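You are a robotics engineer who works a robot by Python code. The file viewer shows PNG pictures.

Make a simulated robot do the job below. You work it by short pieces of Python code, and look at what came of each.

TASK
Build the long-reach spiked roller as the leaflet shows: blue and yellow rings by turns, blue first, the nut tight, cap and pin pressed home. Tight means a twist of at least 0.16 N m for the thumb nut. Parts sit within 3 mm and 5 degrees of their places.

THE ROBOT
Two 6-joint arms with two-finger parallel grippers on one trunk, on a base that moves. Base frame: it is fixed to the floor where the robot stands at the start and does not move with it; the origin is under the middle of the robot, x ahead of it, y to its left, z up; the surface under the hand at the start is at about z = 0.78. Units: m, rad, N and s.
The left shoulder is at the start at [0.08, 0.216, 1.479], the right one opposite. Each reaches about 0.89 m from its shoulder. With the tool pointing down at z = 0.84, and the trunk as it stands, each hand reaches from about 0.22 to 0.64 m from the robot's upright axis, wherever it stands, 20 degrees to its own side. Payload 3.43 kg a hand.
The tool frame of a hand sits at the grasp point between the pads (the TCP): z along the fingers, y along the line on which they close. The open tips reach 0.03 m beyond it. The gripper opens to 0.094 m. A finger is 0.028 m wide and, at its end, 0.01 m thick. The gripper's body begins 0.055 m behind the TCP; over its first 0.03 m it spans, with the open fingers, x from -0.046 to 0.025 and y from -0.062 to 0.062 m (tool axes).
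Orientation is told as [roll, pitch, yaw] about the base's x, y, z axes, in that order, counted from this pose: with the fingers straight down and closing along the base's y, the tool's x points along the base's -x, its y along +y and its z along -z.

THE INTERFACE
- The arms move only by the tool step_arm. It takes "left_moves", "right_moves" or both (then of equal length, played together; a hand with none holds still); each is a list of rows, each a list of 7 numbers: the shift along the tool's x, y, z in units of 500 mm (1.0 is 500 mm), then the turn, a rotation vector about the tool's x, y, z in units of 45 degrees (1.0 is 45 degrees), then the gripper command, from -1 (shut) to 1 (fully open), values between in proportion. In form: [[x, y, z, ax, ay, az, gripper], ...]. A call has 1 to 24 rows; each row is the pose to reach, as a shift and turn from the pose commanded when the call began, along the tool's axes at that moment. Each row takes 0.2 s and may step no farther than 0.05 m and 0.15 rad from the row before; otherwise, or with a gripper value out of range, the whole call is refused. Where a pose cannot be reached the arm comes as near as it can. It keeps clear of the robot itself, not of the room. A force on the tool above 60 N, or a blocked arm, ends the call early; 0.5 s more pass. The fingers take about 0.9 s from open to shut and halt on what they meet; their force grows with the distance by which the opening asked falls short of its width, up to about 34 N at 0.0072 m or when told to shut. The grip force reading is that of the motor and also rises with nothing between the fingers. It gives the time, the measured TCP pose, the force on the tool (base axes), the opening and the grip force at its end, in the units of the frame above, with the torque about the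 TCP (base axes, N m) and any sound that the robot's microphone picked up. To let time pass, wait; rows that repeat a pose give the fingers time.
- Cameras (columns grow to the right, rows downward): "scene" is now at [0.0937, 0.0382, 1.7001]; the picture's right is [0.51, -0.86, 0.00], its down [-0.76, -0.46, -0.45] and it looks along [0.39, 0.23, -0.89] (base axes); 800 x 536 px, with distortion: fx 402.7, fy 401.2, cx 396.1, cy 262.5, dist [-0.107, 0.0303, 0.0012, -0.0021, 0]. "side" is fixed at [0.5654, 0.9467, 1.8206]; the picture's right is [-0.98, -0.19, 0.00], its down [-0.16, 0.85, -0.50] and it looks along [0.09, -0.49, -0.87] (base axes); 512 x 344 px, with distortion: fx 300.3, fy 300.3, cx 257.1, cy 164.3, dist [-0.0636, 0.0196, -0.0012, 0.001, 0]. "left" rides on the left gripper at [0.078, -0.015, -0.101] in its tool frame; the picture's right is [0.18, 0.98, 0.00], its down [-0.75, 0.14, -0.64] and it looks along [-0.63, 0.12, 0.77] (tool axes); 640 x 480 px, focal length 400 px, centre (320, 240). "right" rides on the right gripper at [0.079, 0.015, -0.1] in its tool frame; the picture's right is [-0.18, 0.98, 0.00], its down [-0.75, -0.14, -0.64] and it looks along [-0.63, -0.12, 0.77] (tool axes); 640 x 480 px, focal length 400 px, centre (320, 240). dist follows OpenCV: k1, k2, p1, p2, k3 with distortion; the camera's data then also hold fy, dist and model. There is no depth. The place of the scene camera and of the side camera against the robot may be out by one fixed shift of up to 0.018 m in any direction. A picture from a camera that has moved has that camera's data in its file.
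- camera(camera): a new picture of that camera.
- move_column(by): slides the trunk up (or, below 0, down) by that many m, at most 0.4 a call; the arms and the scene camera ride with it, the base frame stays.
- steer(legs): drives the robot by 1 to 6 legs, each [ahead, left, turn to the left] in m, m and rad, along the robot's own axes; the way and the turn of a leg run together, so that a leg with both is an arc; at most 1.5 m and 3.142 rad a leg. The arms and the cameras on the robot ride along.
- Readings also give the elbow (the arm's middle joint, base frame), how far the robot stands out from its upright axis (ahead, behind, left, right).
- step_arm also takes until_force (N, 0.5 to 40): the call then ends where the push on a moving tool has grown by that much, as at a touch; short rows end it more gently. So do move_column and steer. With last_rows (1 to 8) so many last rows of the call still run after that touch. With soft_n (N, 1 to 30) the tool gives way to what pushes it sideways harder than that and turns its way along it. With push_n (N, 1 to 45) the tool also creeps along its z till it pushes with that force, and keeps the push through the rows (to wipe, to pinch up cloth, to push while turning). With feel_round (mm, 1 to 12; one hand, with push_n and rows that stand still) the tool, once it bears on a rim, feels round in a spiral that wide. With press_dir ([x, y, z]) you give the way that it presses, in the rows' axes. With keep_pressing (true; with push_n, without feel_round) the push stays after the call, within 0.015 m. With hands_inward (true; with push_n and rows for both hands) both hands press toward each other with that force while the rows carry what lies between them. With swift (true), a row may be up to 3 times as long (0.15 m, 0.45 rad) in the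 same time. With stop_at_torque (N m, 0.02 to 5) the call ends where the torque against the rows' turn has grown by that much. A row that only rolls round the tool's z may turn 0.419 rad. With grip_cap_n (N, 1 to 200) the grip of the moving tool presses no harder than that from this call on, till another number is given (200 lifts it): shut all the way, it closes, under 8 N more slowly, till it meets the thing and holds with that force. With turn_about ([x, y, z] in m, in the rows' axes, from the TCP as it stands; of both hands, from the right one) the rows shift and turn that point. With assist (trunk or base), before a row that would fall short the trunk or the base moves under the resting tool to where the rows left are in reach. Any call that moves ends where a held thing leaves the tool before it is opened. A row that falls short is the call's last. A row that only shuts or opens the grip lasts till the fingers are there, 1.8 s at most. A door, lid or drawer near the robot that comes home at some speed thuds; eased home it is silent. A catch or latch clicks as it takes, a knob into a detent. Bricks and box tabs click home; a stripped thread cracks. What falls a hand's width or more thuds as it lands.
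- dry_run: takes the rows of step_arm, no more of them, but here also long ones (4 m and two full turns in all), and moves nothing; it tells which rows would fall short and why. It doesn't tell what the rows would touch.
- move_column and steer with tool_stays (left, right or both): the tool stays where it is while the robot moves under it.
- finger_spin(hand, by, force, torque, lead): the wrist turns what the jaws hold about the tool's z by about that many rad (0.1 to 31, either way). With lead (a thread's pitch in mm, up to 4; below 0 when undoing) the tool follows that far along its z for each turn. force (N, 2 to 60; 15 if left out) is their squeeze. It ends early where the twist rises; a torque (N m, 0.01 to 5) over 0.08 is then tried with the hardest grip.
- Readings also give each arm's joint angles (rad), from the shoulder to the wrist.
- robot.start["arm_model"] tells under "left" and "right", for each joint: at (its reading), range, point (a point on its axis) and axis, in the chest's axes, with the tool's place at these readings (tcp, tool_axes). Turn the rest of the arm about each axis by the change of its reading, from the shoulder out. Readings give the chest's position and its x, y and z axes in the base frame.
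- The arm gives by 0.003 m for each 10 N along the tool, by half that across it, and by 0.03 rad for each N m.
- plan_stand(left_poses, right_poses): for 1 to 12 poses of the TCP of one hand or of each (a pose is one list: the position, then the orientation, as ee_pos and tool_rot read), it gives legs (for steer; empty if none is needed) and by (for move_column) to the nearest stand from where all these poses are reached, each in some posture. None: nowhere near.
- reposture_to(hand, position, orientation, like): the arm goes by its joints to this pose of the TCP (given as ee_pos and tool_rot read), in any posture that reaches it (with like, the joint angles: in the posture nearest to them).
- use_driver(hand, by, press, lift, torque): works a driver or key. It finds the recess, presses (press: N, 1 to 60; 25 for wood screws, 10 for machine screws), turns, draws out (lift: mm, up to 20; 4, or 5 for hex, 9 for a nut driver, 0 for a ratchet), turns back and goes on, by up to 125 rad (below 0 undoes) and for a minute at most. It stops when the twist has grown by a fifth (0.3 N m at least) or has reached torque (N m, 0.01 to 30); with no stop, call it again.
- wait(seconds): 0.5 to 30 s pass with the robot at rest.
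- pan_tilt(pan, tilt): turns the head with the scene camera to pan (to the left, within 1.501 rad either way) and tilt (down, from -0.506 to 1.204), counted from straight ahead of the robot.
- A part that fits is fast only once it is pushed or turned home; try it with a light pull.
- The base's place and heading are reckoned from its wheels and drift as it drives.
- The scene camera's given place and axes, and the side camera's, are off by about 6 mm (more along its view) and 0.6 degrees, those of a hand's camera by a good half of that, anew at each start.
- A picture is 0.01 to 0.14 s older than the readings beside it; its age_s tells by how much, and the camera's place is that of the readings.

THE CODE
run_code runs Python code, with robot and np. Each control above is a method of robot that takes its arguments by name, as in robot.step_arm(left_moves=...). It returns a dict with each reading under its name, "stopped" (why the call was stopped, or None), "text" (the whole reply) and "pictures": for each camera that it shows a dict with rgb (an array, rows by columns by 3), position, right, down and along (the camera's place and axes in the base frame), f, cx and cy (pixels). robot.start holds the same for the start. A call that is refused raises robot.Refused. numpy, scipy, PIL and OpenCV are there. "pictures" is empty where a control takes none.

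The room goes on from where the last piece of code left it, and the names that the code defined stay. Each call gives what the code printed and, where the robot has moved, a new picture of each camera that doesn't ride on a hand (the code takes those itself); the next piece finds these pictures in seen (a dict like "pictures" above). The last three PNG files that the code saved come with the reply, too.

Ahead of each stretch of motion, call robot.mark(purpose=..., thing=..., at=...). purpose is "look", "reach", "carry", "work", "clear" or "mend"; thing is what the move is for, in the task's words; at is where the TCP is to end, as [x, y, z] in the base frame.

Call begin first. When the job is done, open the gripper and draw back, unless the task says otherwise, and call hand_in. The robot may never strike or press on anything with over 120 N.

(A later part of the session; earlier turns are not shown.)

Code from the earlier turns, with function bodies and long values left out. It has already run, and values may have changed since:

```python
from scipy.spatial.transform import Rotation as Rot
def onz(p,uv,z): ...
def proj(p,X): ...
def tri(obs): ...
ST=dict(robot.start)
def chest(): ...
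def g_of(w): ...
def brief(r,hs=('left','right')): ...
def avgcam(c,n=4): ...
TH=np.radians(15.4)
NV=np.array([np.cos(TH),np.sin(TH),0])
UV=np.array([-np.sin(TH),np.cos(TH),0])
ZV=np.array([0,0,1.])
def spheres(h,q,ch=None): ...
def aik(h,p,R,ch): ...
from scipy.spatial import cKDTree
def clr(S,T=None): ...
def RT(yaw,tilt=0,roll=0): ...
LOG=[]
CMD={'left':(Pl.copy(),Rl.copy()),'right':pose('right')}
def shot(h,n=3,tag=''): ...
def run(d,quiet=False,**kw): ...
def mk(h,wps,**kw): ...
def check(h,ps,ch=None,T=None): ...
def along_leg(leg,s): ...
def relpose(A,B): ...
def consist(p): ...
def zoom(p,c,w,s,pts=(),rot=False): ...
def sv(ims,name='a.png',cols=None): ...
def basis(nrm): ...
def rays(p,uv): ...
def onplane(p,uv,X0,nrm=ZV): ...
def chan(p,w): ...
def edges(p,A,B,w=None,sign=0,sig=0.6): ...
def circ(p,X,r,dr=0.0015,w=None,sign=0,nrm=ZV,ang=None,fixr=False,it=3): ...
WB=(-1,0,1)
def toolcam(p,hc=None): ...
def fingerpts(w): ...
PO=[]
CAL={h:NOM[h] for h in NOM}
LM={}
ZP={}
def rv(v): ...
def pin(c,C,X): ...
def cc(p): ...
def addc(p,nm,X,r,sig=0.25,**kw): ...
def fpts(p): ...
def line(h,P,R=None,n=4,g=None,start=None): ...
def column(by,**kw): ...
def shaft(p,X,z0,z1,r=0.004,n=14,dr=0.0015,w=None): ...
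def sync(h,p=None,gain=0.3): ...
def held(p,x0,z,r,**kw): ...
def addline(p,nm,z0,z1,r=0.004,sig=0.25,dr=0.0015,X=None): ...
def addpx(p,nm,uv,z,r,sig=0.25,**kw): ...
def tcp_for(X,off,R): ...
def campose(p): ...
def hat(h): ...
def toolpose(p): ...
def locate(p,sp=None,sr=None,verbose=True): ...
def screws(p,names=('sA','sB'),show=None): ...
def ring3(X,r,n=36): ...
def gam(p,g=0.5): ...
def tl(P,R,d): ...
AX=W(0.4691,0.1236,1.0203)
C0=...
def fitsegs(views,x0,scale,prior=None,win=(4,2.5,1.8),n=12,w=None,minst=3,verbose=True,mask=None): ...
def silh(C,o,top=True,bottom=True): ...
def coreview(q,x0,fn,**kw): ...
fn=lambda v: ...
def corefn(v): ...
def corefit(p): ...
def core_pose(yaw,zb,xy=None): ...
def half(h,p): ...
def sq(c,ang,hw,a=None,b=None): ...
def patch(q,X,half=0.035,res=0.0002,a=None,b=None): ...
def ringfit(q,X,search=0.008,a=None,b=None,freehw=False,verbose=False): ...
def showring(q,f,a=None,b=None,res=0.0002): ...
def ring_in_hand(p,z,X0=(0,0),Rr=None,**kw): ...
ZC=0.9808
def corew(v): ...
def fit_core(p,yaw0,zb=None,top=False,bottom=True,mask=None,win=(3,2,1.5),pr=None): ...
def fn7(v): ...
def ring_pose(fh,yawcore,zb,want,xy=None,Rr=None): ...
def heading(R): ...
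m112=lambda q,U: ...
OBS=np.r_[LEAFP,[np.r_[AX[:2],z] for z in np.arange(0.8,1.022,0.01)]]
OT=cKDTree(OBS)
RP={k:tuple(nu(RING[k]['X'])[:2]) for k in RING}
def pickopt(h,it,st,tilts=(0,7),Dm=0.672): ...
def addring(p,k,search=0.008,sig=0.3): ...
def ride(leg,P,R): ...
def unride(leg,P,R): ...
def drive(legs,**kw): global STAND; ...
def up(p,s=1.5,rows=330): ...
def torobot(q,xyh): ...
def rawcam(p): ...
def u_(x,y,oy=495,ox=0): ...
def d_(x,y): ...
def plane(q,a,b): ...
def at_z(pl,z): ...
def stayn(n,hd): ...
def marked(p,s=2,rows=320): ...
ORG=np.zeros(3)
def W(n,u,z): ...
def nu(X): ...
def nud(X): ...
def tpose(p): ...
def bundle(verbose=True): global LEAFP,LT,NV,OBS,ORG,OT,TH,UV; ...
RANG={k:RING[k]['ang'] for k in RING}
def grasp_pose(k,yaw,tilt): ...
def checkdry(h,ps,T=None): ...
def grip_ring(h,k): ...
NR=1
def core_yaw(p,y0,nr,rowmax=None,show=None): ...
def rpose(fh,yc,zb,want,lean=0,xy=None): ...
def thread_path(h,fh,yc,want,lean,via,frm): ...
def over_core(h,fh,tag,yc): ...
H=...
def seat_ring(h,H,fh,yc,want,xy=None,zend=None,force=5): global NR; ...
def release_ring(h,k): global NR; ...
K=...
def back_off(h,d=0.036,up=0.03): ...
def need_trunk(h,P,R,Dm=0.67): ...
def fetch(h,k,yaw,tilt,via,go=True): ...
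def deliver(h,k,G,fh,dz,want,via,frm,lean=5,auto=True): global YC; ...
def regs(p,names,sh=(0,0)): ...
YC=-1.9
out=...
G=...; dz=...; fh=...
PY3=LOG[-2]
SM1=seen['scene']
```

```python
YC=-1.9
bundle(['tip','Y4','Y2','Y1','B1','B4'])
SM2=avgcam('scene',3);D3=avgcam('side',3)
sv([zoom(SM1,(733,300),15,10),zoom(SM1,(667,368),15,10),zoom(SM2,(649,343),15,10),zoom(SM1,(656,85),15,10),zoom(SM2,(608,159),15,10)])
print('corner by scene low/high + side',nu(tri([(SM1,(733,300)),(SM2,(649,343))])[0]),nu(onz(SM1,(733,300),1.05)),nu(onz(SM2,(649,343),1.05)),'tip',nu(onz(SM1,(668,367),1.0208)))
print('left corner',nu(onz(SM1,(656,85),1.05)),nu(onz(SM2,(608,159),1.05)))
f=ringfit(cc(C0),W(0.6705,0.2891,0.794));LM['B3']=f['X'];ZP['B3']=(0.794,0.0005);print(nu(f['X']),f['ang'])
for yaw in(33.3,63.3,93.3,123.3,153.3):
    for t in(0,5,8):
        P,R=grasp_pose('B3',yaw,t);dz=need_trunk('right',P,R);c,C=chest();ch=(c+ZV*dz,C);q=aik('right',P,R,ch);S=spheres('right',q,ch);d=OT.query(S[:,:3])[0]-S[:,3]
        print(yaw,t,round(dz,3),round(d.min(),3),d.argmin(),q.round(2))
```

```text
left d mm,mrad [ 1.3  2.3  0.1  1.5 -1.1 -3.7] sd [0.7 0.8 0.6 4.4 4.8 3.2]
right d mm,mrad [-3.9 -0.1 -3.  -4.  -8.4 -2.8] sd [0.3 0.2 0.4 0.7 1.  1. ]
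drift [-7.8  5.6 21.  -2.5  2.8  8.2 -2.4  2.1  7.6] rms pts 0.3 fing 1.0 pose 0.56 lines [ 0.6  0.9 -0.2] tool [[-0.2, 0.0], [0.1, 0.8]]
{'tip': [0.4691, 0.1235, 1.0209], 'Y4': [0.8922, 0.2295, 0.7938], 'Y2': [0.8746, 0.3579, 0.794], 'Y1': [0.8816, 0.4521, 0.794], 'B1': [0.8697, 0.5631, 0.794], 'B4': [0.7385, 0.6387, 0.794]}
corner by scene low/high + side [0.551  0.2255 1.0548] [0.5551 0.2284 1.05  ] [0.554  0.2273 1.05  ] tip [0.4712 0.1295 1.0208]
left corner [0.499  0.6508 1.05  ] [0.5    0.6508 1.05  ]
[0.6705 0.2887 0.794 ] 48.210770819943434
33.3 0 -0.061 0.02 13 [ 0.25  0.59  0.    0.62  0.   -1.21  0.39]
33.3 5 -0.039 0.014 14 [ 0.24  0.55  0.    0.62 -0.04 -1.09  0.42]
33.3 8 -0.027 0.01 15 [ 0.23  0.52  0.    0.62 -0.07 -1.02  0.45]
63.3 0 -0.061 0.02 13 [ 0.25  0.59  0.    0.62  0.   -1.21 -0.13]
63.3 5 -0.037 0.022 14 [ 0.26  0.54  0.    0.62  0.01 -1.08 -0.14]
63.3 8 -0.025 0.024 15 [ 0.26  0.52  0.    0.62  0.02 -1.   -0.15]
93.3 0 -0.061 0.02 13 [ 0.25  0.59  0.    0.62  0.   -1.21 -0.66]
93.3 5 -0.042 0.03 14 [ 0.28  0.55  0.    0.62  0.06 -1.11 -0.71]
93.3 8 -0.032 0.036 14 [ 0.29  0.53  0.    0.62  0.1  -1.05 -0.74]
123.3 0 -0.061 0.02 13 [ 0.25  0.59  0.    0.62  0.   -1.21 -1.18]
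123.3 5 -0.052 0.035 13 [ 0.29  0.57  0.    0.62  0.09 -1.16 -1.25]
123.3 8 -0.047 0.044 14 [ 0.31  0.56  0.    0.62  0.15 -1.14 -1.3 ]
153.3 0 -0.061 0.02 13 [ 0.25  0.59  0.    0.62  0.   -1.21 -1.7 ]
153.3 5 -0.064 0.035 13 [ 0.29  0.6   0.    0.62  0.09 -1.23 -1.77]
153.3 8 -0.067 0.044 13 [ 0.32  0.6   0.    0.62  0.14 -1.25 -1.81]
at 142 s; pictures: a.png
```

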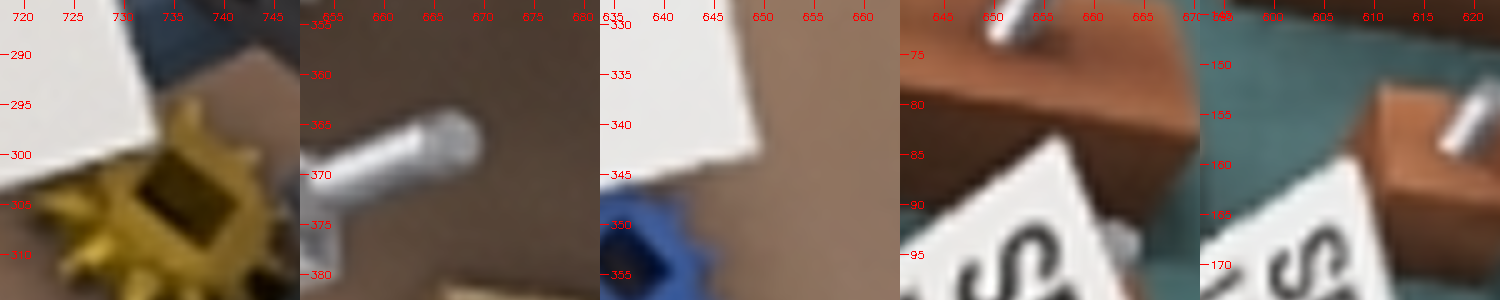

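```python
half('right',K)
out=fetch('right','B3',123.2,7,[back_off('right'),(W(0.61,0.09,1.0),RT(100,6),g_of(0.07)),(W(0.68,0.20,0.96),RT(118,7),None)])
if out: G,fh,dz=out;sv([zoom(G,(318,165),100,4,fh['E']),marked(LOG[-2],1.5)])
```

```text
trunk -0.049
clearance at grasp 0.041 [ 0.31  0.57  0.    0.62  0.13 -1.15 -1.28]
rows 13 leaflet clearance 0.026 at 0 max dq 0.23 q_end [ 0.31  0.57  0.    0.62  0.13 -1.15 -1.28]
pre B3 [0.6708 0.2884 0.794 ] 48.2 error [-0.2  1.2] height 0.3
column None [0.1825, -0.0941, 1.4569] [-0.788, 0.052]
grip B3 open 0.0557 F [-1.0, 0.8, 0.8] tcp [0.6732 0.2853 0.8139] expected [-0.0019  0.0004  0.0203] held [-0.0009  0.      0.0202] 75.11 hw 8.371
at 147 s; pictures: scene, side, a.png
```

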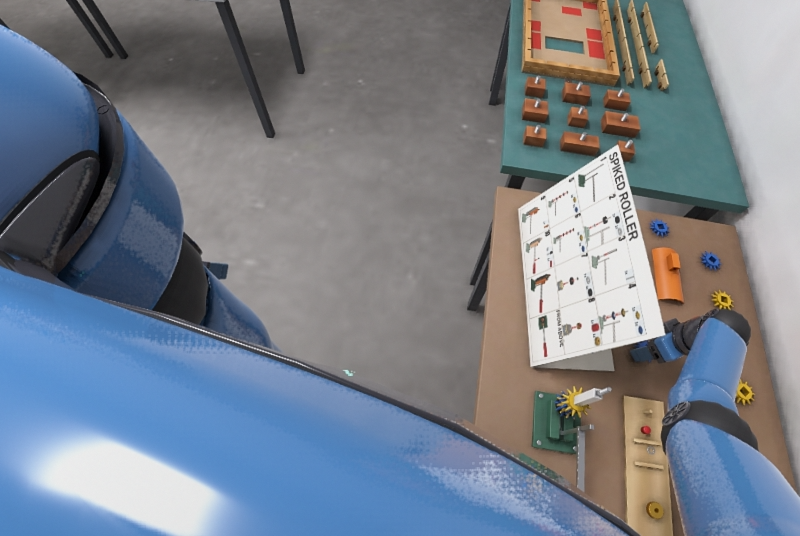

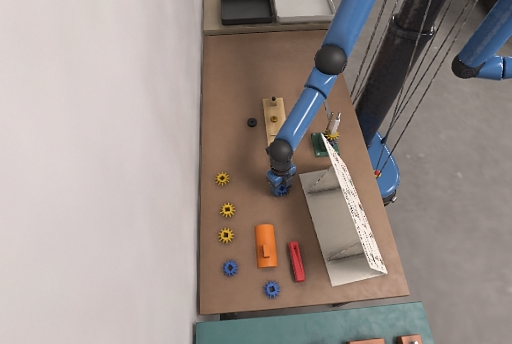

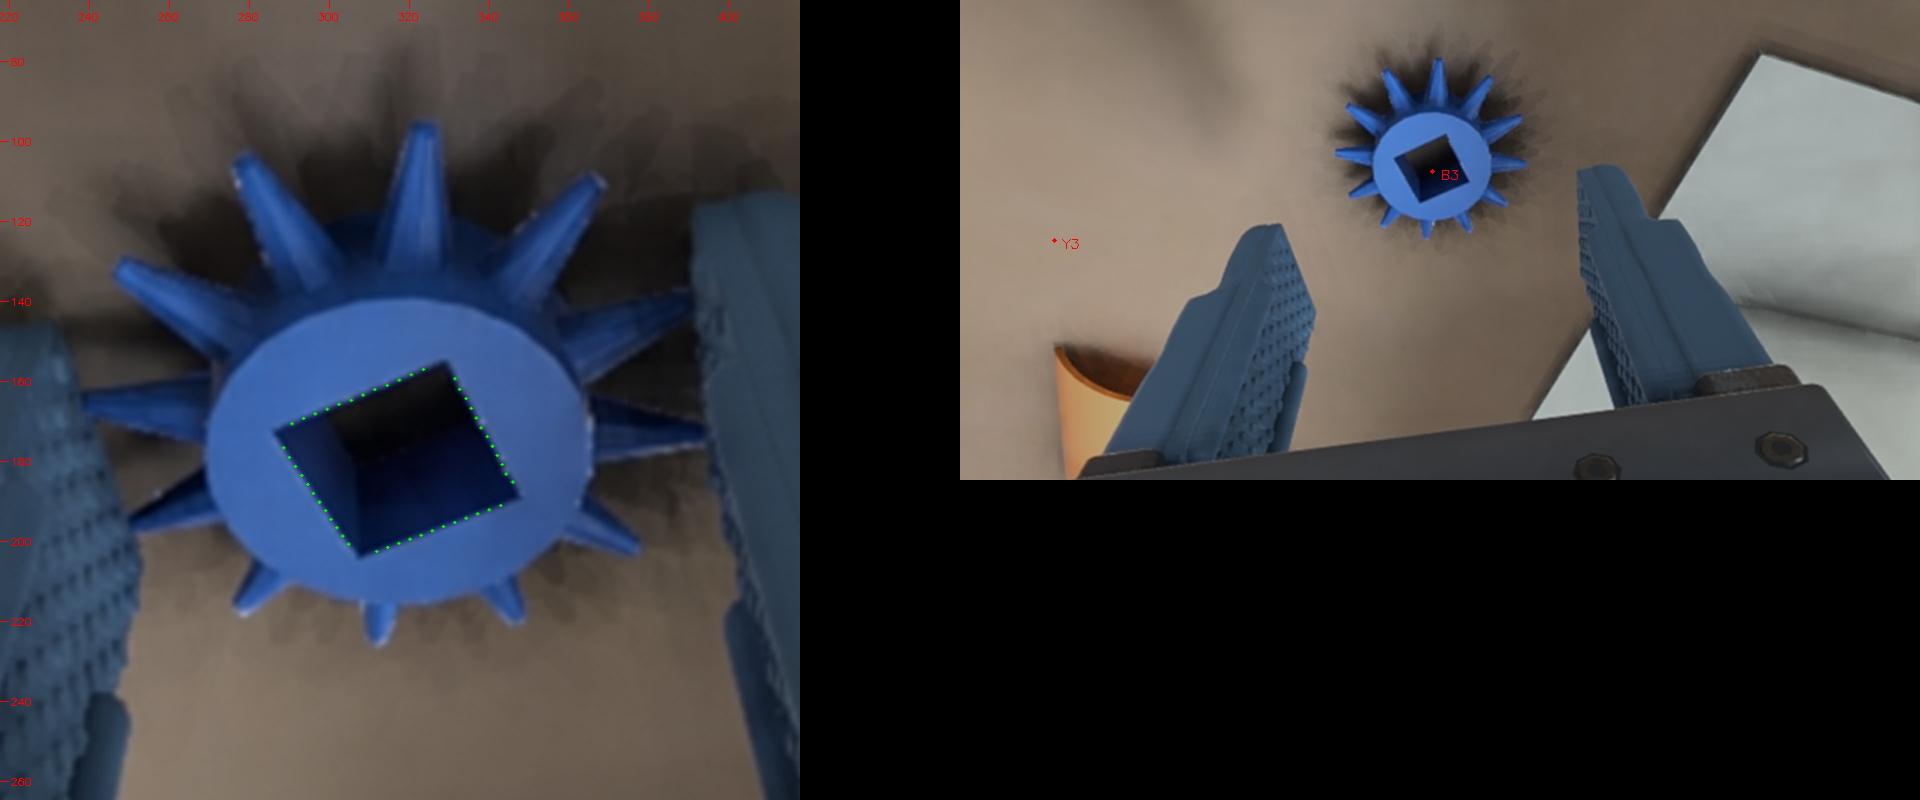

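```python
v=deliver('right','B3',G,fh,dz,73,lambda P,Rt:[(W(0.68,0.19,0.97),RT(110,7)),(W(0.60,0.10,1.05),RT(82,10))],NV,lean=3)
```

```text
column None [0.1815, -0.0935, 1.5045] [-0.837, 0.003]
place heading 73.2
rows 19 leaflet clearance 0.052 at 18 max dq 0.26 q_end [-0.01 -0.28  0.    2.2   0.01 -1.8  -0.04]
  sA [4.59 0.08] [-0.3  1.2]
  tip seen [-0.47 -1.33  0.  ] 0.04
locate B3 over core [ 0.  -0.   0.5 -1.   0.6 -0. ] res [ 0.7 -3.  -0.4  1.6]
  in-hand change [ 0.07  0.   -0.01] 0.21
  ring underside - core top [-0.19 -0.25  2.12] yaw -1.86 lean [-0.13  0.19]
t 155.3 stopped: None
  right [0.4162, 0.2435, 0.9749] [-0.3 -6.9 89.1] F [0.0, -0.1, 0.1] T [0.01, -0.02, 0.0] open 0.0555 ff 20.4
  >> ["right joints allow a turn about the tool's z of: [2.967, -2.967]", 'stops so far: 1']
released B3 []
fit [ 0.4679  0.1235 -3.3712  0.0079  0.9099  0.9808] sd [0.0003 0.0005 0.84   0.0001 0.001  0.001 ] med res px 0.25 n 94
rings on 5
at 156 s; pictures: scene, side, a.png
```

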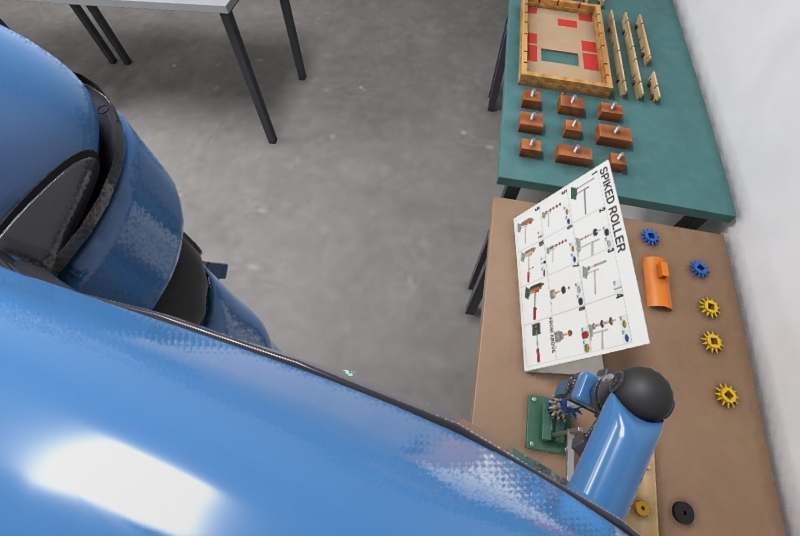

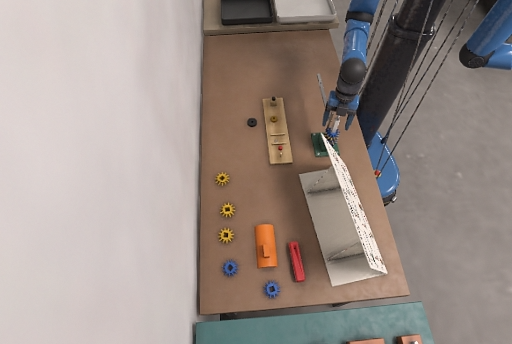

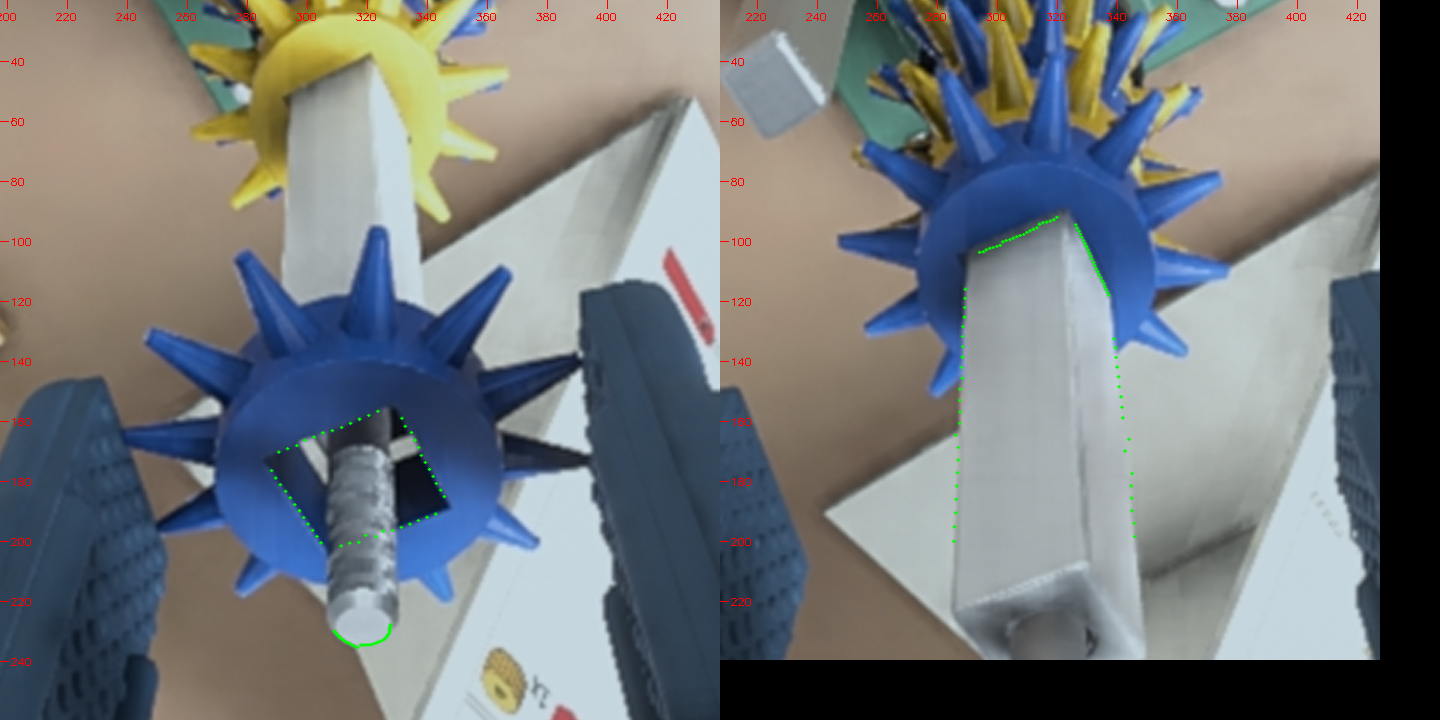

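```python
PO[:]=[o for o in PO if not(o[0] is H and o[1]=='sA')]
YC=-2.0
def leg_to(n,u,hd):
    x,y,th=ST['robot x, y, heading'];T=W(n,u,0)[:2];t=TH+np.radians(hd)-th
    d=Rot.from_euler('z',-th).as_matrix()[:2,:2]@(T-[x,y])
    V=np.eye(2) if abs(t)<1e-4 else np.array([[np.sin(t),np.cos(t)-1],[1-np.cos(t),np.sin(t)]])/t
    a=np.linalg.solve(V,d);return [float(a[0]),float(a[1]),float(t)]
POST=np.array([W(0.469,0.072,z) for z in np.arange(0.82,0.96,0.01)]+[W(0.469,u,0.92) for u in np.arange(-0.18,0.07,0.01)])
def fing(P,R,w=0.094): return np.array([(*(P+R@[0,s*(w/2+0.006),z]),0.017) for s in(-1,1) for z in(0.014,-0.01,-0.035)])
def sweep(leg,poses):
    T=cKDTree(np.r_[OBS,POST]);out=[];c0,C0_=along_leg(leg,0)
    for s in np.linspace(0,1,21):
        ch=along_leg(leg,s);Q=ch[1]@C0_.T;hd=np.degrees(np.arctan2(ch[1][1,0],ch[1][0,0])-TH);c=nu(ch[0]);row=[stayn(c[0],hd),min(np.linalg.norm(c[:2]-l) for l in([0.35,0.645],[0.34,-0.59]))]
        for h,(P,R) in poses.items():
            P1,R1=ch[0]+Q@(P-c0),Q@R;row.append(clr(np.r_[spheres(h,aik(h,P1,R1,ch),ch),fing(P1,R1,0.07)],T))
        out.append(row)
    out=np.array(out);print('max stay n',out[:,0].max().round(3),'min leg distance',out[:,1].min().round(3),'clearances',dict(zip(poses,out[:,2:].min(0).round(3))),'at',out[:,2:].argmin(0))
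    for h,(P,R) in poses.items(): P1,R1=ride(leg,P,R);print(' ',h,'ends at',nu(P1),round(heading(R1),1))
stB=(0.143,0.28,-52)
print({k:pickopt('left',tuple(nu(LM[k])[:2]),stB,(0,5)) for k in('Y4','Y2','Y1','B1','B4')},stayn(stB[0],stB[2]))
leg=leg_to(*stB);print(leg)
half('right',K)
Pr,Rr_,_=back_off('right',0.04,0.04)
Pl2,Rl2=unride(leg,W(0.72,0.33,1.135),RT(-3,20))
sweep(leg,{'right':(Pr,Rr_),'left':(Pl2,Rl2)})
Lp2=shot('left',2,'park3');CMD['left']=toolpose(Lp2)
psl=mk('left',[(Pl2,Rl2,g_of(0.094))]);psr=mk('right',[(Pr,Rr_)],n=4)
print(checkdry('left',psl),checkdry('right',psr))
```

```text
{'Y4': '55@1.41/50@1.44', 'Y2': '60@1.45/58@1.47', 'Y1': '64@1.43/59@1.45', 'B1': '62@1.40/56@1.43', 'B4': '45@1.49/35@1.50'} 0.29454684471932935
[0.06948659812771184, 0.5062096236794469, -2.130590279355236]
max stay n 0.297 min leg distance 0.42 clearances {'right': np.float64(0.032), 'left': np.float64(0.054)} at [ 0 15]
  right ends at [ 0.1695 -0.0954  1.015 ] -48.8
  left ends at [0.72  0.33  1.135] -3.0
rows 6 leaflet clearance 0.446 at 0 max dq 0.22 q_end [ 0.84 -0.03  0.    2.33 -0.   -1.96  0.01]
rows 4 leaflet clearance 0.02 at 0 max dq 0.07 q_end [-0.   -0.4   0.    2.28  0.01 -1.75 -0.05]
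True True
at 156 s; pictures: scene, side
```

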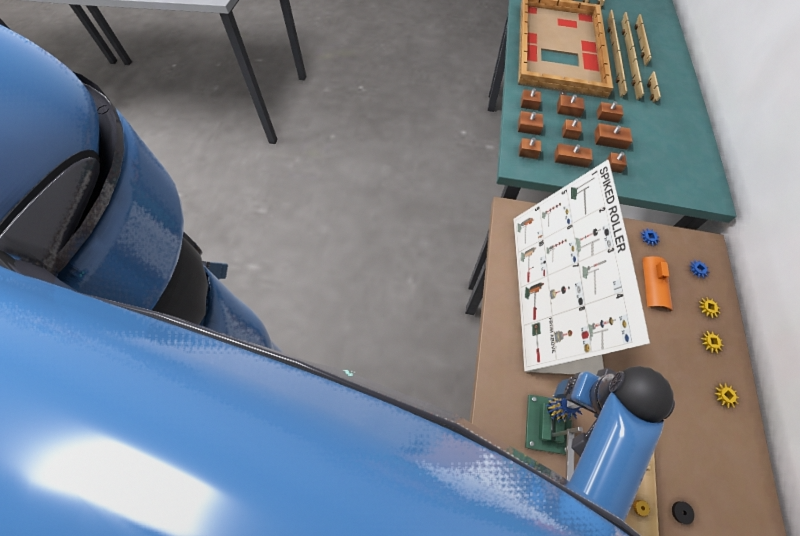

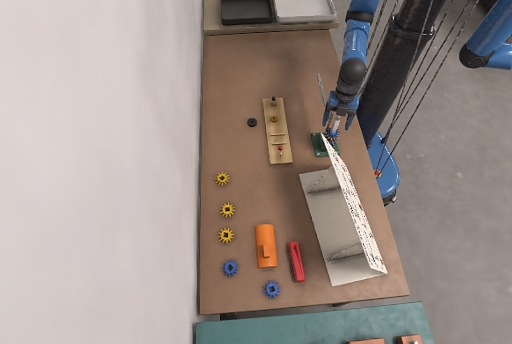

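```python
robot.mark(purpose='reach',thing='yellow ring',at=np.r_[LM['Y4'][:2],0.813].tolist())
r=run({'left':psl,'right':psr})
r=drive([leg])
N0=shot('left',4,'B first');consist(N0)
sv(marked(N0))
```

```text
t 157.8 stopped: None
  left [-0.2784, 0.256, 1.1354] [  0.2 -20.2 135. ] F [-0.8, 0.2, -0.2] T [-0.02, 0.02, 0.01] open 0.0941 ff 0.2
  right [0.4159, 0.2021, 1.0155] [ 0.  -7.3 89.1] F [-0.2, 0.3, 1.0] T [0.0, 0.01, 0.01] open 0.0696 ff 0.1
  >> ["left joints allow a turn about the tool's z of: [2.967, -2.967]", "right joints allow a turn about the tool's z of: [2.967, -2.967]", 'stops so far: 1']
t 163.3 stopped: None
  left [0.5903, 0.5146, 1.1356] [  0.1 -20.1  12.8] F [0.1, 0.1, -0.4] T [0.02, -0.02, -0.01] open 0.0941 ff 0.1
  right [0.1788, -0.0452, 1.0155] [  0.1  -7.5 -33.2] F [-1.0, 0.1, -0.8] T [-0.02, 0.0, 0.0] open 0.0696 ff 0.2
  >> ['stops so far: 1', 'cut short: leg 1']
[0.0487, 0.3141, -0.637] [0.134  0.2861 1.505 ] [0.376, 0.409, 0.537, 0.367]
B first tcp [  75.9  -15.3 -100.5] [3.1 1.1 2.4] | fk [  76.6  -14.1 -101.8] [3.2 3.  1.3] | cmd [  77.   -17.6 -101.5] [ 0.1  0.1 -3. ]
at 163 s; pictures: scene, side, a.png
```

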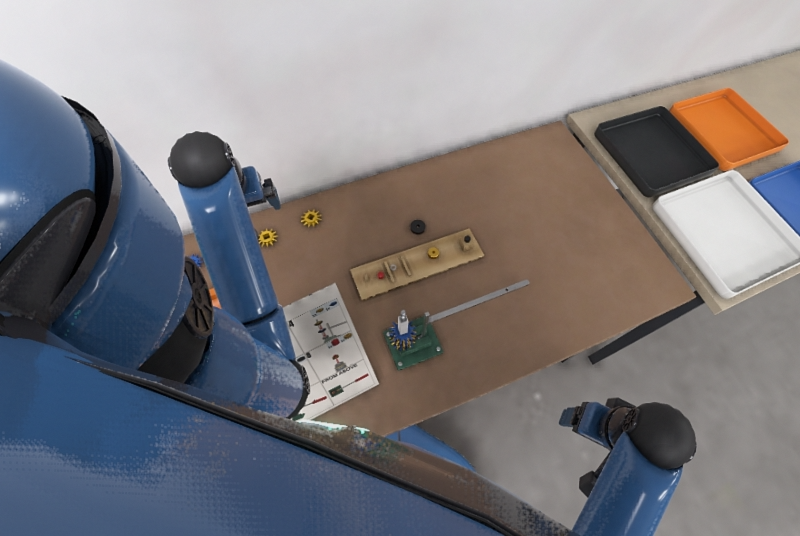

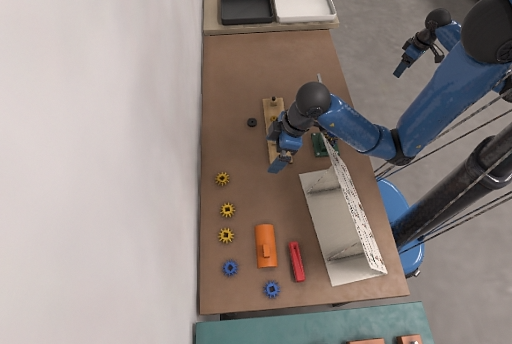

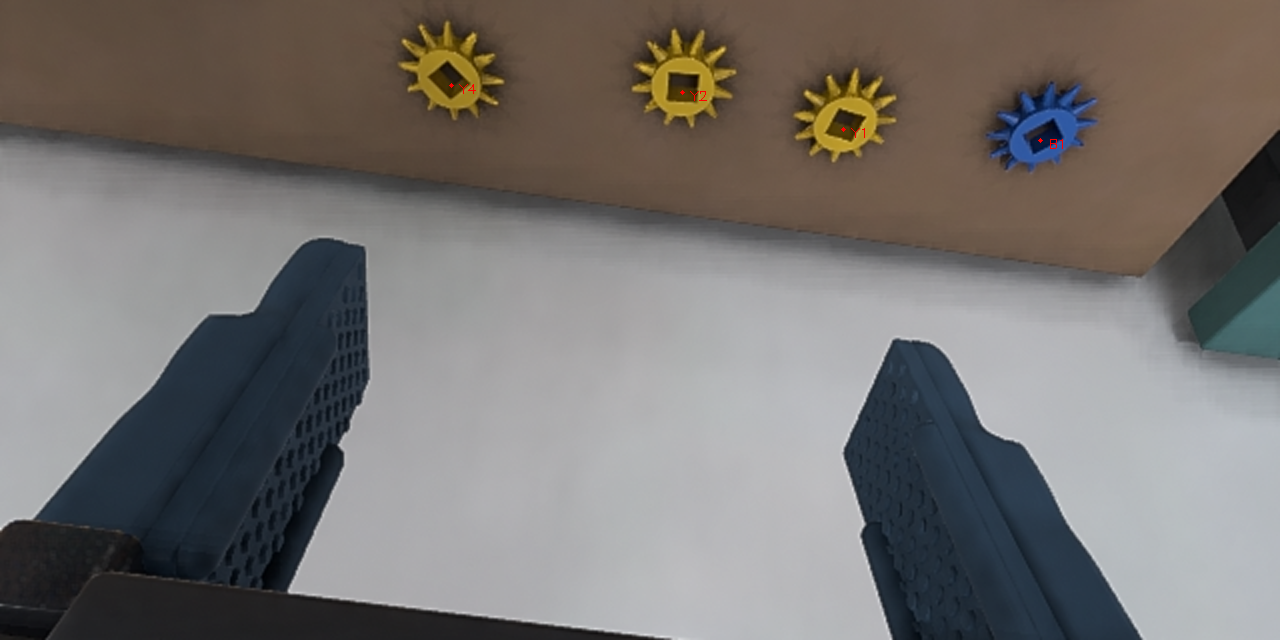

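```python
regs(N0,('Y4','Y2','Y1','B1'),(0,-2.5))
bundle(['tip','Y4','Y2','Y1','B1','B4'])
for k in('Y4','Y2','Y1','B1'): f=ringfit(cc(N0),LM[k]);print(k,round(f['ang'],1),RANG[k])
print('table back edge',[nu(onz(cc(N0),uv,0.78)) for uv in[(5,68),(300,102),(570,138)]])
SB=avgcam('scene',3)
print('scene check',[ (k,nu(onz(SB,uv,z)).round(4)) for k,uv,z in[('nut',(433.5,252),0.8),('blk1',(418,225.5),0.79),('Y4',(311.5,217.5),0.794)]])
print(nu(chest()[0]),np.degrees(ST['robot x, y, heading'][2]-TH))
```

```text
Y4 [44.6   8.36] [-1.  0.]
  Y2 [5.9  8.31] [0.2 0.2]
  Y1 [81.9   8.35] [0.8 0.6]
  B1 [50.    8.21] [1.3 0.7]
left d mm,mrad [ 1.   2.4 -0.   1.6  1.4 -3.7] sd [0.6 0.7 0.6 3.8 3.9 3.2]
right d mm,mrad [-3.9 -0.1 -3.1 -3.9 -8.6 -2.9] sd [0.3 0.2 0.3 0.7 0.9 1. ]
drift [-12.2   4.5  19.2  -6.9   1.7   6.4  -6.8   1.1   5.8  -4.3  -1.   -1.9] rms pts 0.3 fing 1.02 pose 0.54 lines [ 0.6  0.9 -0.2] tool [[-0.2, 0.0], [0.1, 0.8]]
{'tip': [0.4691, 0.1235, 1.0209], 'Y4': [0.8923, 0.2295, 0.7938], 'Y2': [0.8748, 0.3581, 0.7939], 'Y1': [0.8819, 0.4524, 0.794], 'B1': [0.8699, 0.5635, 0.794], 'B4': [0.7386, 0.6391, 0.794]}
Y4 44.7 45.06993329255563
Y2 6.0 4.33749508823198
Y1 82.0 81.88991238986618
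B1 50.1 49.37019273359691
table back edge [array([ 0.9898, -0.0596,  0.78  ]), array([0.9755, 0.32  , 0.78  ]), array([0.9698, 0.6959, 0.78  ])]
scene check [('nut', array([ 0.6594, -0.0357,  0.8   ])), ('blk1', array([ 0.7555, -0.0319,  0.79  ])), ('Y4', array([0.8834, 0.2344, 0.794 ]))]
[0.1382 0.2852 1.505 ] -52.26358792849174
at 163 s; pictures: none, as the robot has not moved
```

```python
RANG.update(Y4=44.8,Y2=5.2,Y1=81.9,B1=49.8)
_check=check
def check(h,ps,ch=None,T=None):
    _check(h,ps,ch,T);ch=ch or chest();m=0
    for P,R,g in ps:
        q=aik(h,P,R,ch)
        if q is not None: S=spheres(h,q,ch);m=max(m,((S[:,:3]-ORG)@NV+S[:,3]).max())
    if m>0.93: print('  farthest toward wall',round(m,3))
CMD['left']=tpose(N0);RK=shot('right',2,'right parked');CMD['right']=tpose(RK)
out=fetch('left','Y4',-15.2,5,[(W(0.85,0.25,0.99),RT(-12,9),g_of(0.07))])
if out: G,fh,dz=out;sv([zoom(G,(318,165),100,4,fh['E']),marked(LOG[-2],1.5)])
```

```text
trunk -0.077
clearance at grasp 0.044 [ 0.68  0.62  0.    0.62  0.   -1.15 -0.04]
rows 10 leaflet clearance 0.044 at 4 max dq 0.24 q_end [ 0.68  0.62  0.    0.62  0.   -1.15 -0.04]
  farthest toward wall 0.943
pre Y4 [0.8927 0.2305 0.7938] 44.6 error [-1.3 -0.1] height -1.0
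column None [0.0513, 0.3105, 1.4307] [-0.761, 0.079]
grip Y4 open 0.0556 F [0.0, -0.3, 0.2] tcp [0.8917 0.2302 0.8139] expected [ 0.001  -0.0006  0.0199] held [ 0.0011 -0.0001  0.0199] 30.31 hw 8.53
at 169 s; pictures: scene, side, a.png
```

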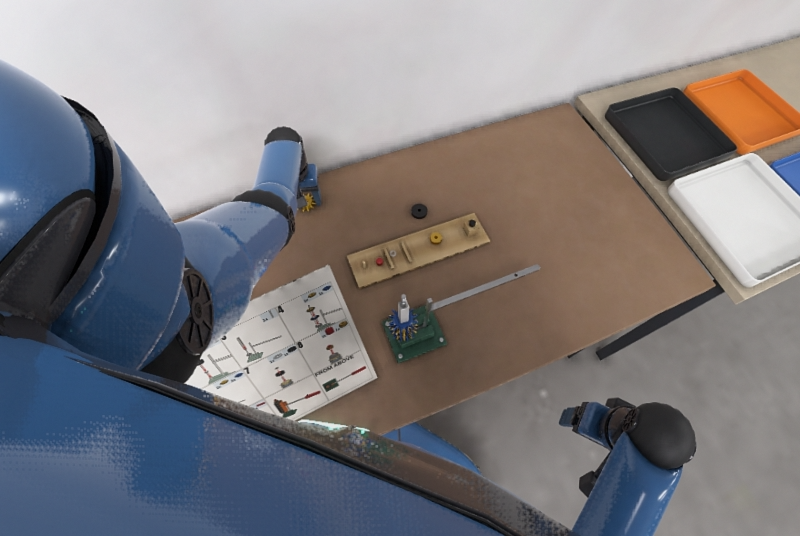

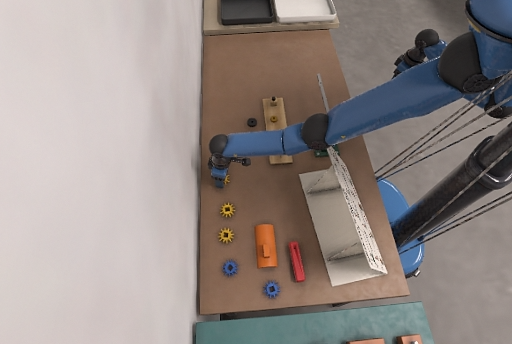

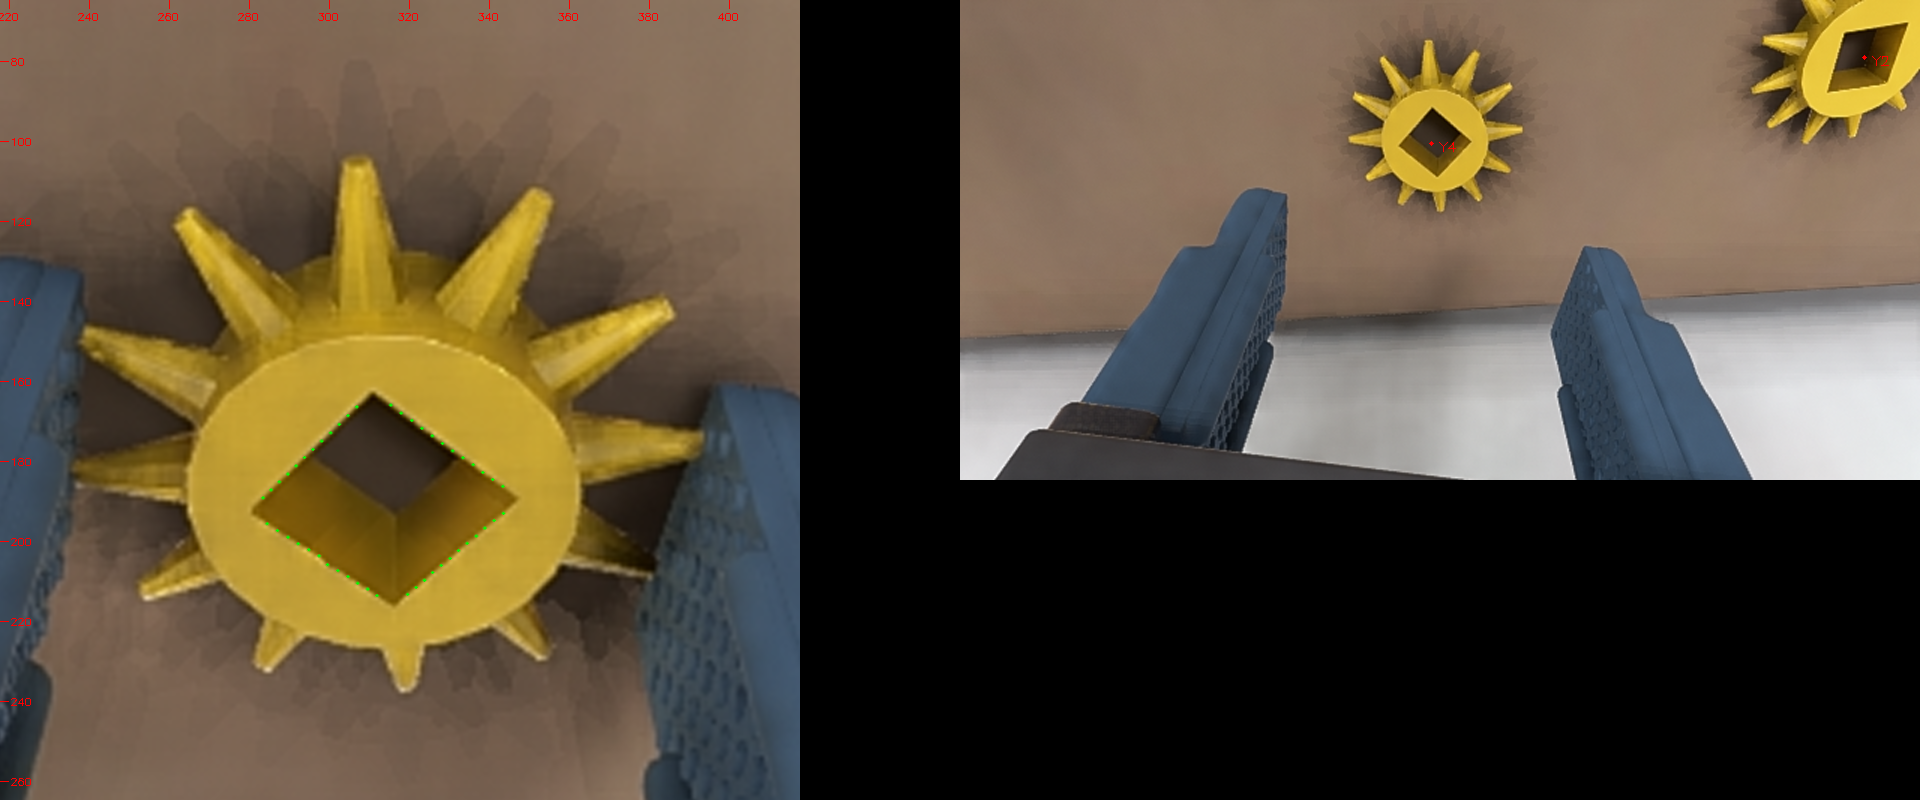

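```python
robot.mark(purpose='carry',thing='yellow ring',at=np.r_[AX[:2],0.978].tolist())
half('left',G);column(float(ST['trunk travel left (down, up)'][1]-0.003))
Pt,Rt=rpose(fh,YC,AX[2]+0.014,-62,5);print(heading(Rt))
ps=mk('left',[(W(0.78,0.17,1.0),RT(-25,7)),(W(0.64,0.11,1.06),RT(-50,10)),(Pt+NV*0.062+UV*-0.02,Rt)],blend=0.03)
if checkdry('left',ps):
    run({'left':ps});N1=shot('left',4,'L beside tip');sv(marked(N1))
```

```text
column None [0.0511, 0.3115, 1.5064] [-0.837, 0.003]
-61.71398288234193
rows 13 leaflet clearance 0.044 at 3 max dq 0.26 q_end [-0.05 -0.17  0.    2.27  0.02 -1.92 -0.11]
t 173.2 stopped: None
  left [0.4754, 0.246, 1.0678] [  0.  -10.1 -45.7] F [0.0, -1.0, 0.2] T [0.01, -0.01, -0.01] open 0.0556 ff 19.3
  >> ["left joints allow a turn about the tool's z of: [2.793, -2.967]", 'stops so far: 1']
at 173 s; pictures: scene, side, a.png
```

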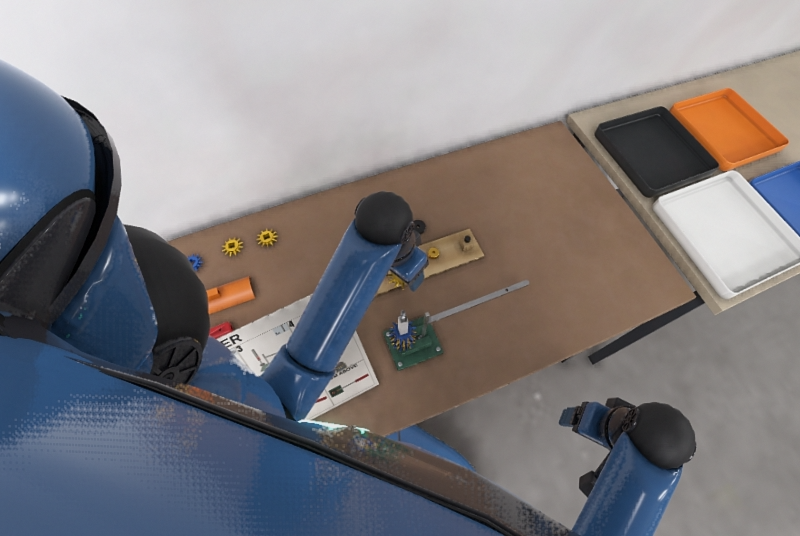

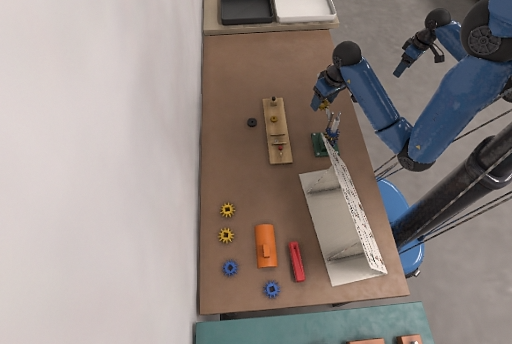

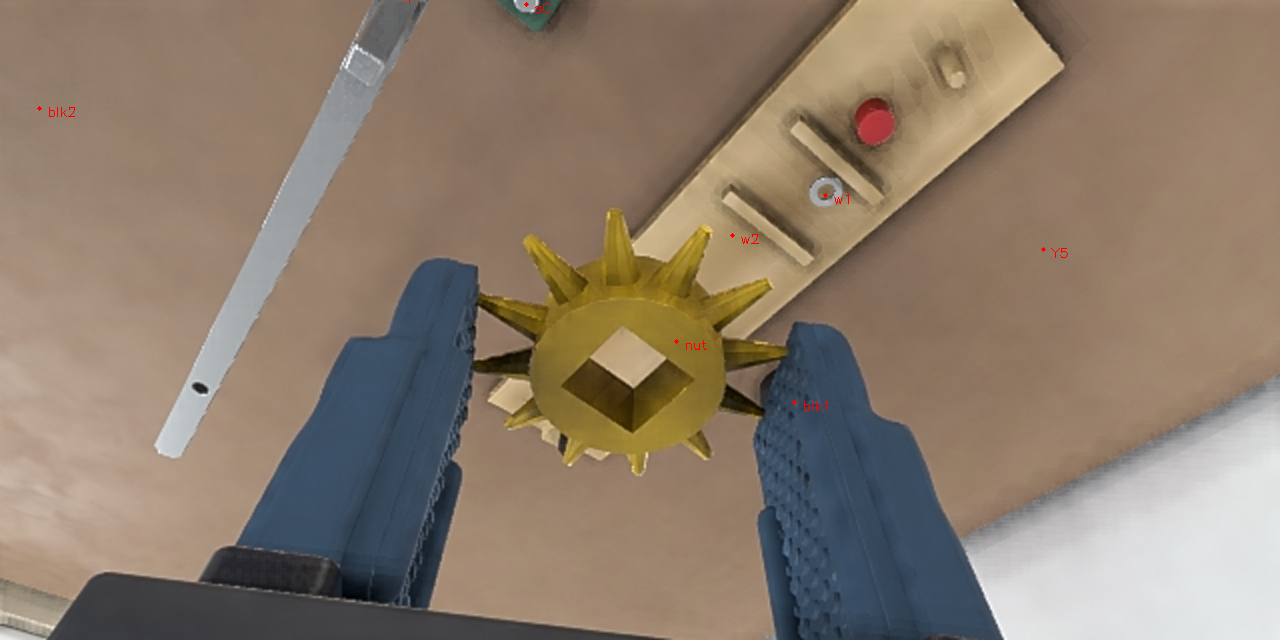

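```python
RELS=[p for p in LOG if p['tag'] in('released w2','core released','B5 released','B2 released','B3 released')]
ims=[]
for p in RELS+[N1]:
    uv=proj(cc(p),W(0.469,0.072,0.957));ims.append(zoom(p,uv,26,6,[uv]));print(p['tag'],uv)
sv(ims,cols=3)
```

```text
released w2 [288.9389  26.5121]
core released [271.0291  41.4475]
B5 released [231.5129  37.8105]
B2 released [228.2272  48.7544]
B3 released [224.9353  53.6867]
L beside tip [177.9185  36.9347]
at 173 s; pictures: a.png
```

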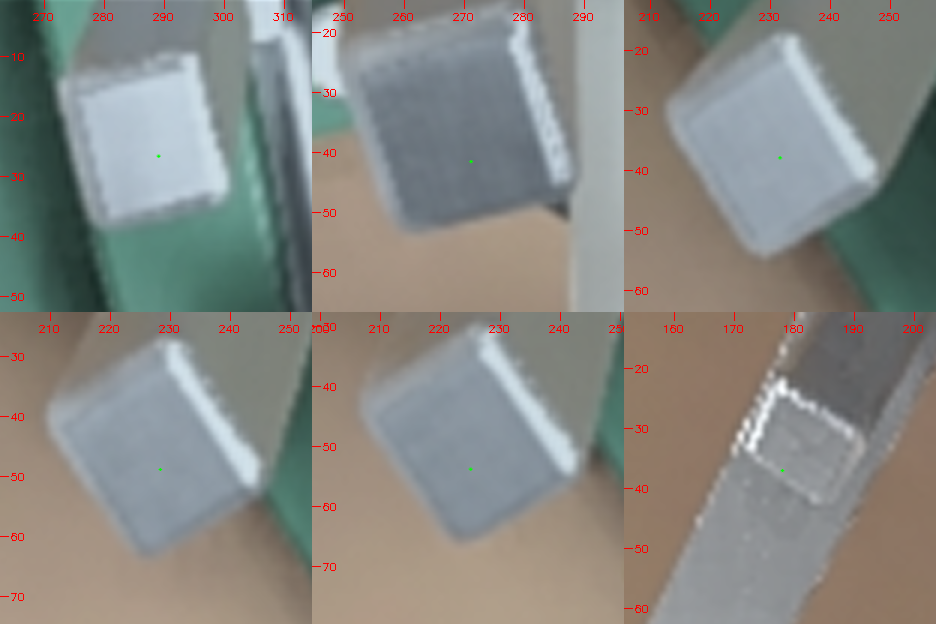

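```python
for p,uv in zip(RELS+[N1],[(287.4,24.6),(269.6,36.4),(230.7,36.7),(227.7,46.1),(225.1,48.9),(181.6,33.3)]): PO.append((p,'post',np.array(uv),0.5))
LM['post']=W(0.469,0.072,0.957)
regs(N1,('w1',),(0,-2))
pY4=[p for p in LOG if p['tag']=='pre Y4'][0];regs(pY4,('Y2',))
bundle(['tip','post','w1','Y2','Y1','B1','B4'])
P,R=tpose(G);X=R.T@(LM['Y4']*[1,1,0]+[0,0,0.794]-P);Rr=fh['Rr']
fh=ringfit(toolcam(N1,CAL['left']),X,search=0.003,a=Rr[:,0],b=Rr[:,1],freehw=True);fh['Rr']=Rr;print(X,fh['X'],fh['ang'],fh['hw'])
sync('left',N1,0.5)
Pt,Rt=rpose(fh,YC,AX[2]+0.012,-62,5)
ps=mk('left',[(Pt,Rt)],n=3)+[(*rpose(fh,YC,z,-62,5*l),-1.) for z,l in((AX[2]+0.009,1),(AX[2]+0.002,0.85),(AX[2]-0.012,0.5),(AX[2]-0.028,0.15),(ZC+0.0045,0),(ZC+0.003,0))]
print(checkdry('left',ps))
```

```text
w1 [8.26 0.03] [0.3 0.1]
  Y2 [5.   8.43] [0.8 1.2]
left d mm,mrad [ 1.4  1.8 -0.1 -1.9 -0.3 -4. ] sd [0.4 0.3 0.4 1.5 1.5 1.9]
right d mm,mrad [-3.7 -0.1 -3.3 -4.1 -8.8 -3. ] sd [0.2 0.2 0.3 0.6 0.9 1. ]
drift [-12.4   6.   18.   -7.    3.2   5.4  -6.9   2.5   4.7  -4.5   0.5  -2.8] rms pts 0.3 fing 1.04 pose 0.5 lines [ 0.5  0.8 -0.2] tool [[-0.2, 0.2], [0.1, 0.9]]
{'w1': [0.6692, 0.0715, 0.7888], 'tip': [0.4691, 0.1234, 1.021], 'Y2': [0.875, 0.3582, 0.7938], 'Y1': [0.8819, 0.4527, 0.794], 'B1': [0.87, 0.564, 0.7939], 'B4': [0.7385, 0.6395, 0.794], 'post': [0.4696, 0.0719, 0.9544]}
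[0.0008 0.0006 0.02  ] [ 0.0011 -0.0002  0.0199] 30.443032038431827 0.008597066905667656
rows 9 leaflet clearance 0.051 at 8 max dq 0.09 q_end [-0.22 -0.31  0.    2.22 -0.01 -1.83  0.05]
True
at 173 s; pictures: scene, side
```

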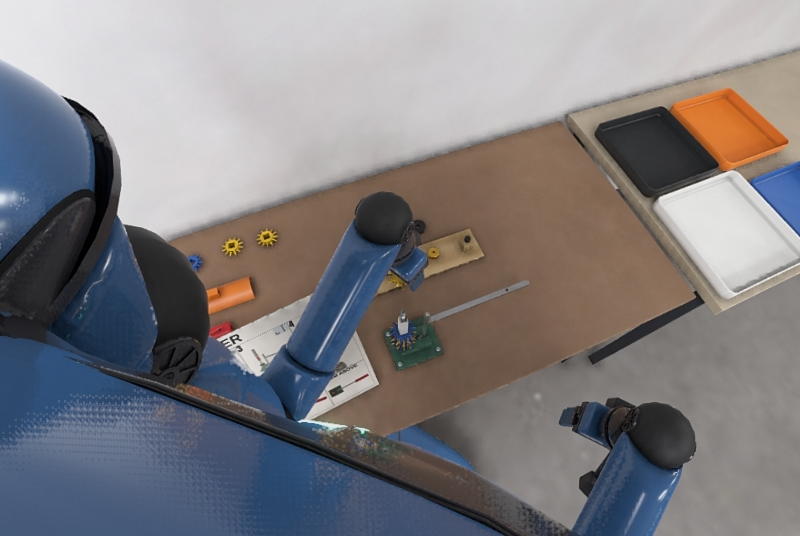

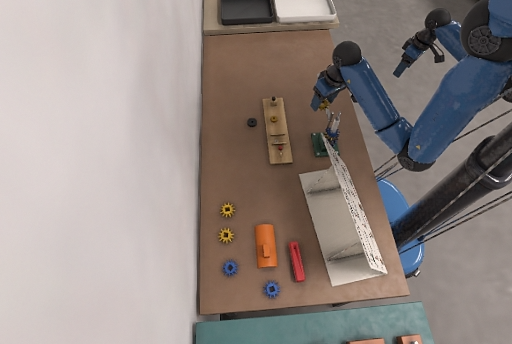

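```python
r=run({'left':ps},quiet=True);print(r['stopped'])
H=shot('left',4,'Y4 over core')
ct=circ(cc(H),LM['tip'],0.0029,dr=0.0012,ang=heading(tpose(H)[1])+np.r_[-90:90:5],fixr=True);print('tip seen',(nud(ct['X']-AX)*1e3).round(2),round(ct['res'],2))
sv([zoom(H,(318,140),130,5,list(ct['E'])+[proj(cc(H),LM[k]) for k in('post','sC','tip')])])
```

```text
None
tip seen [-0.29  0.35  0.  ] 0.07
at 175 s; pictures: scene, side, a.png
```

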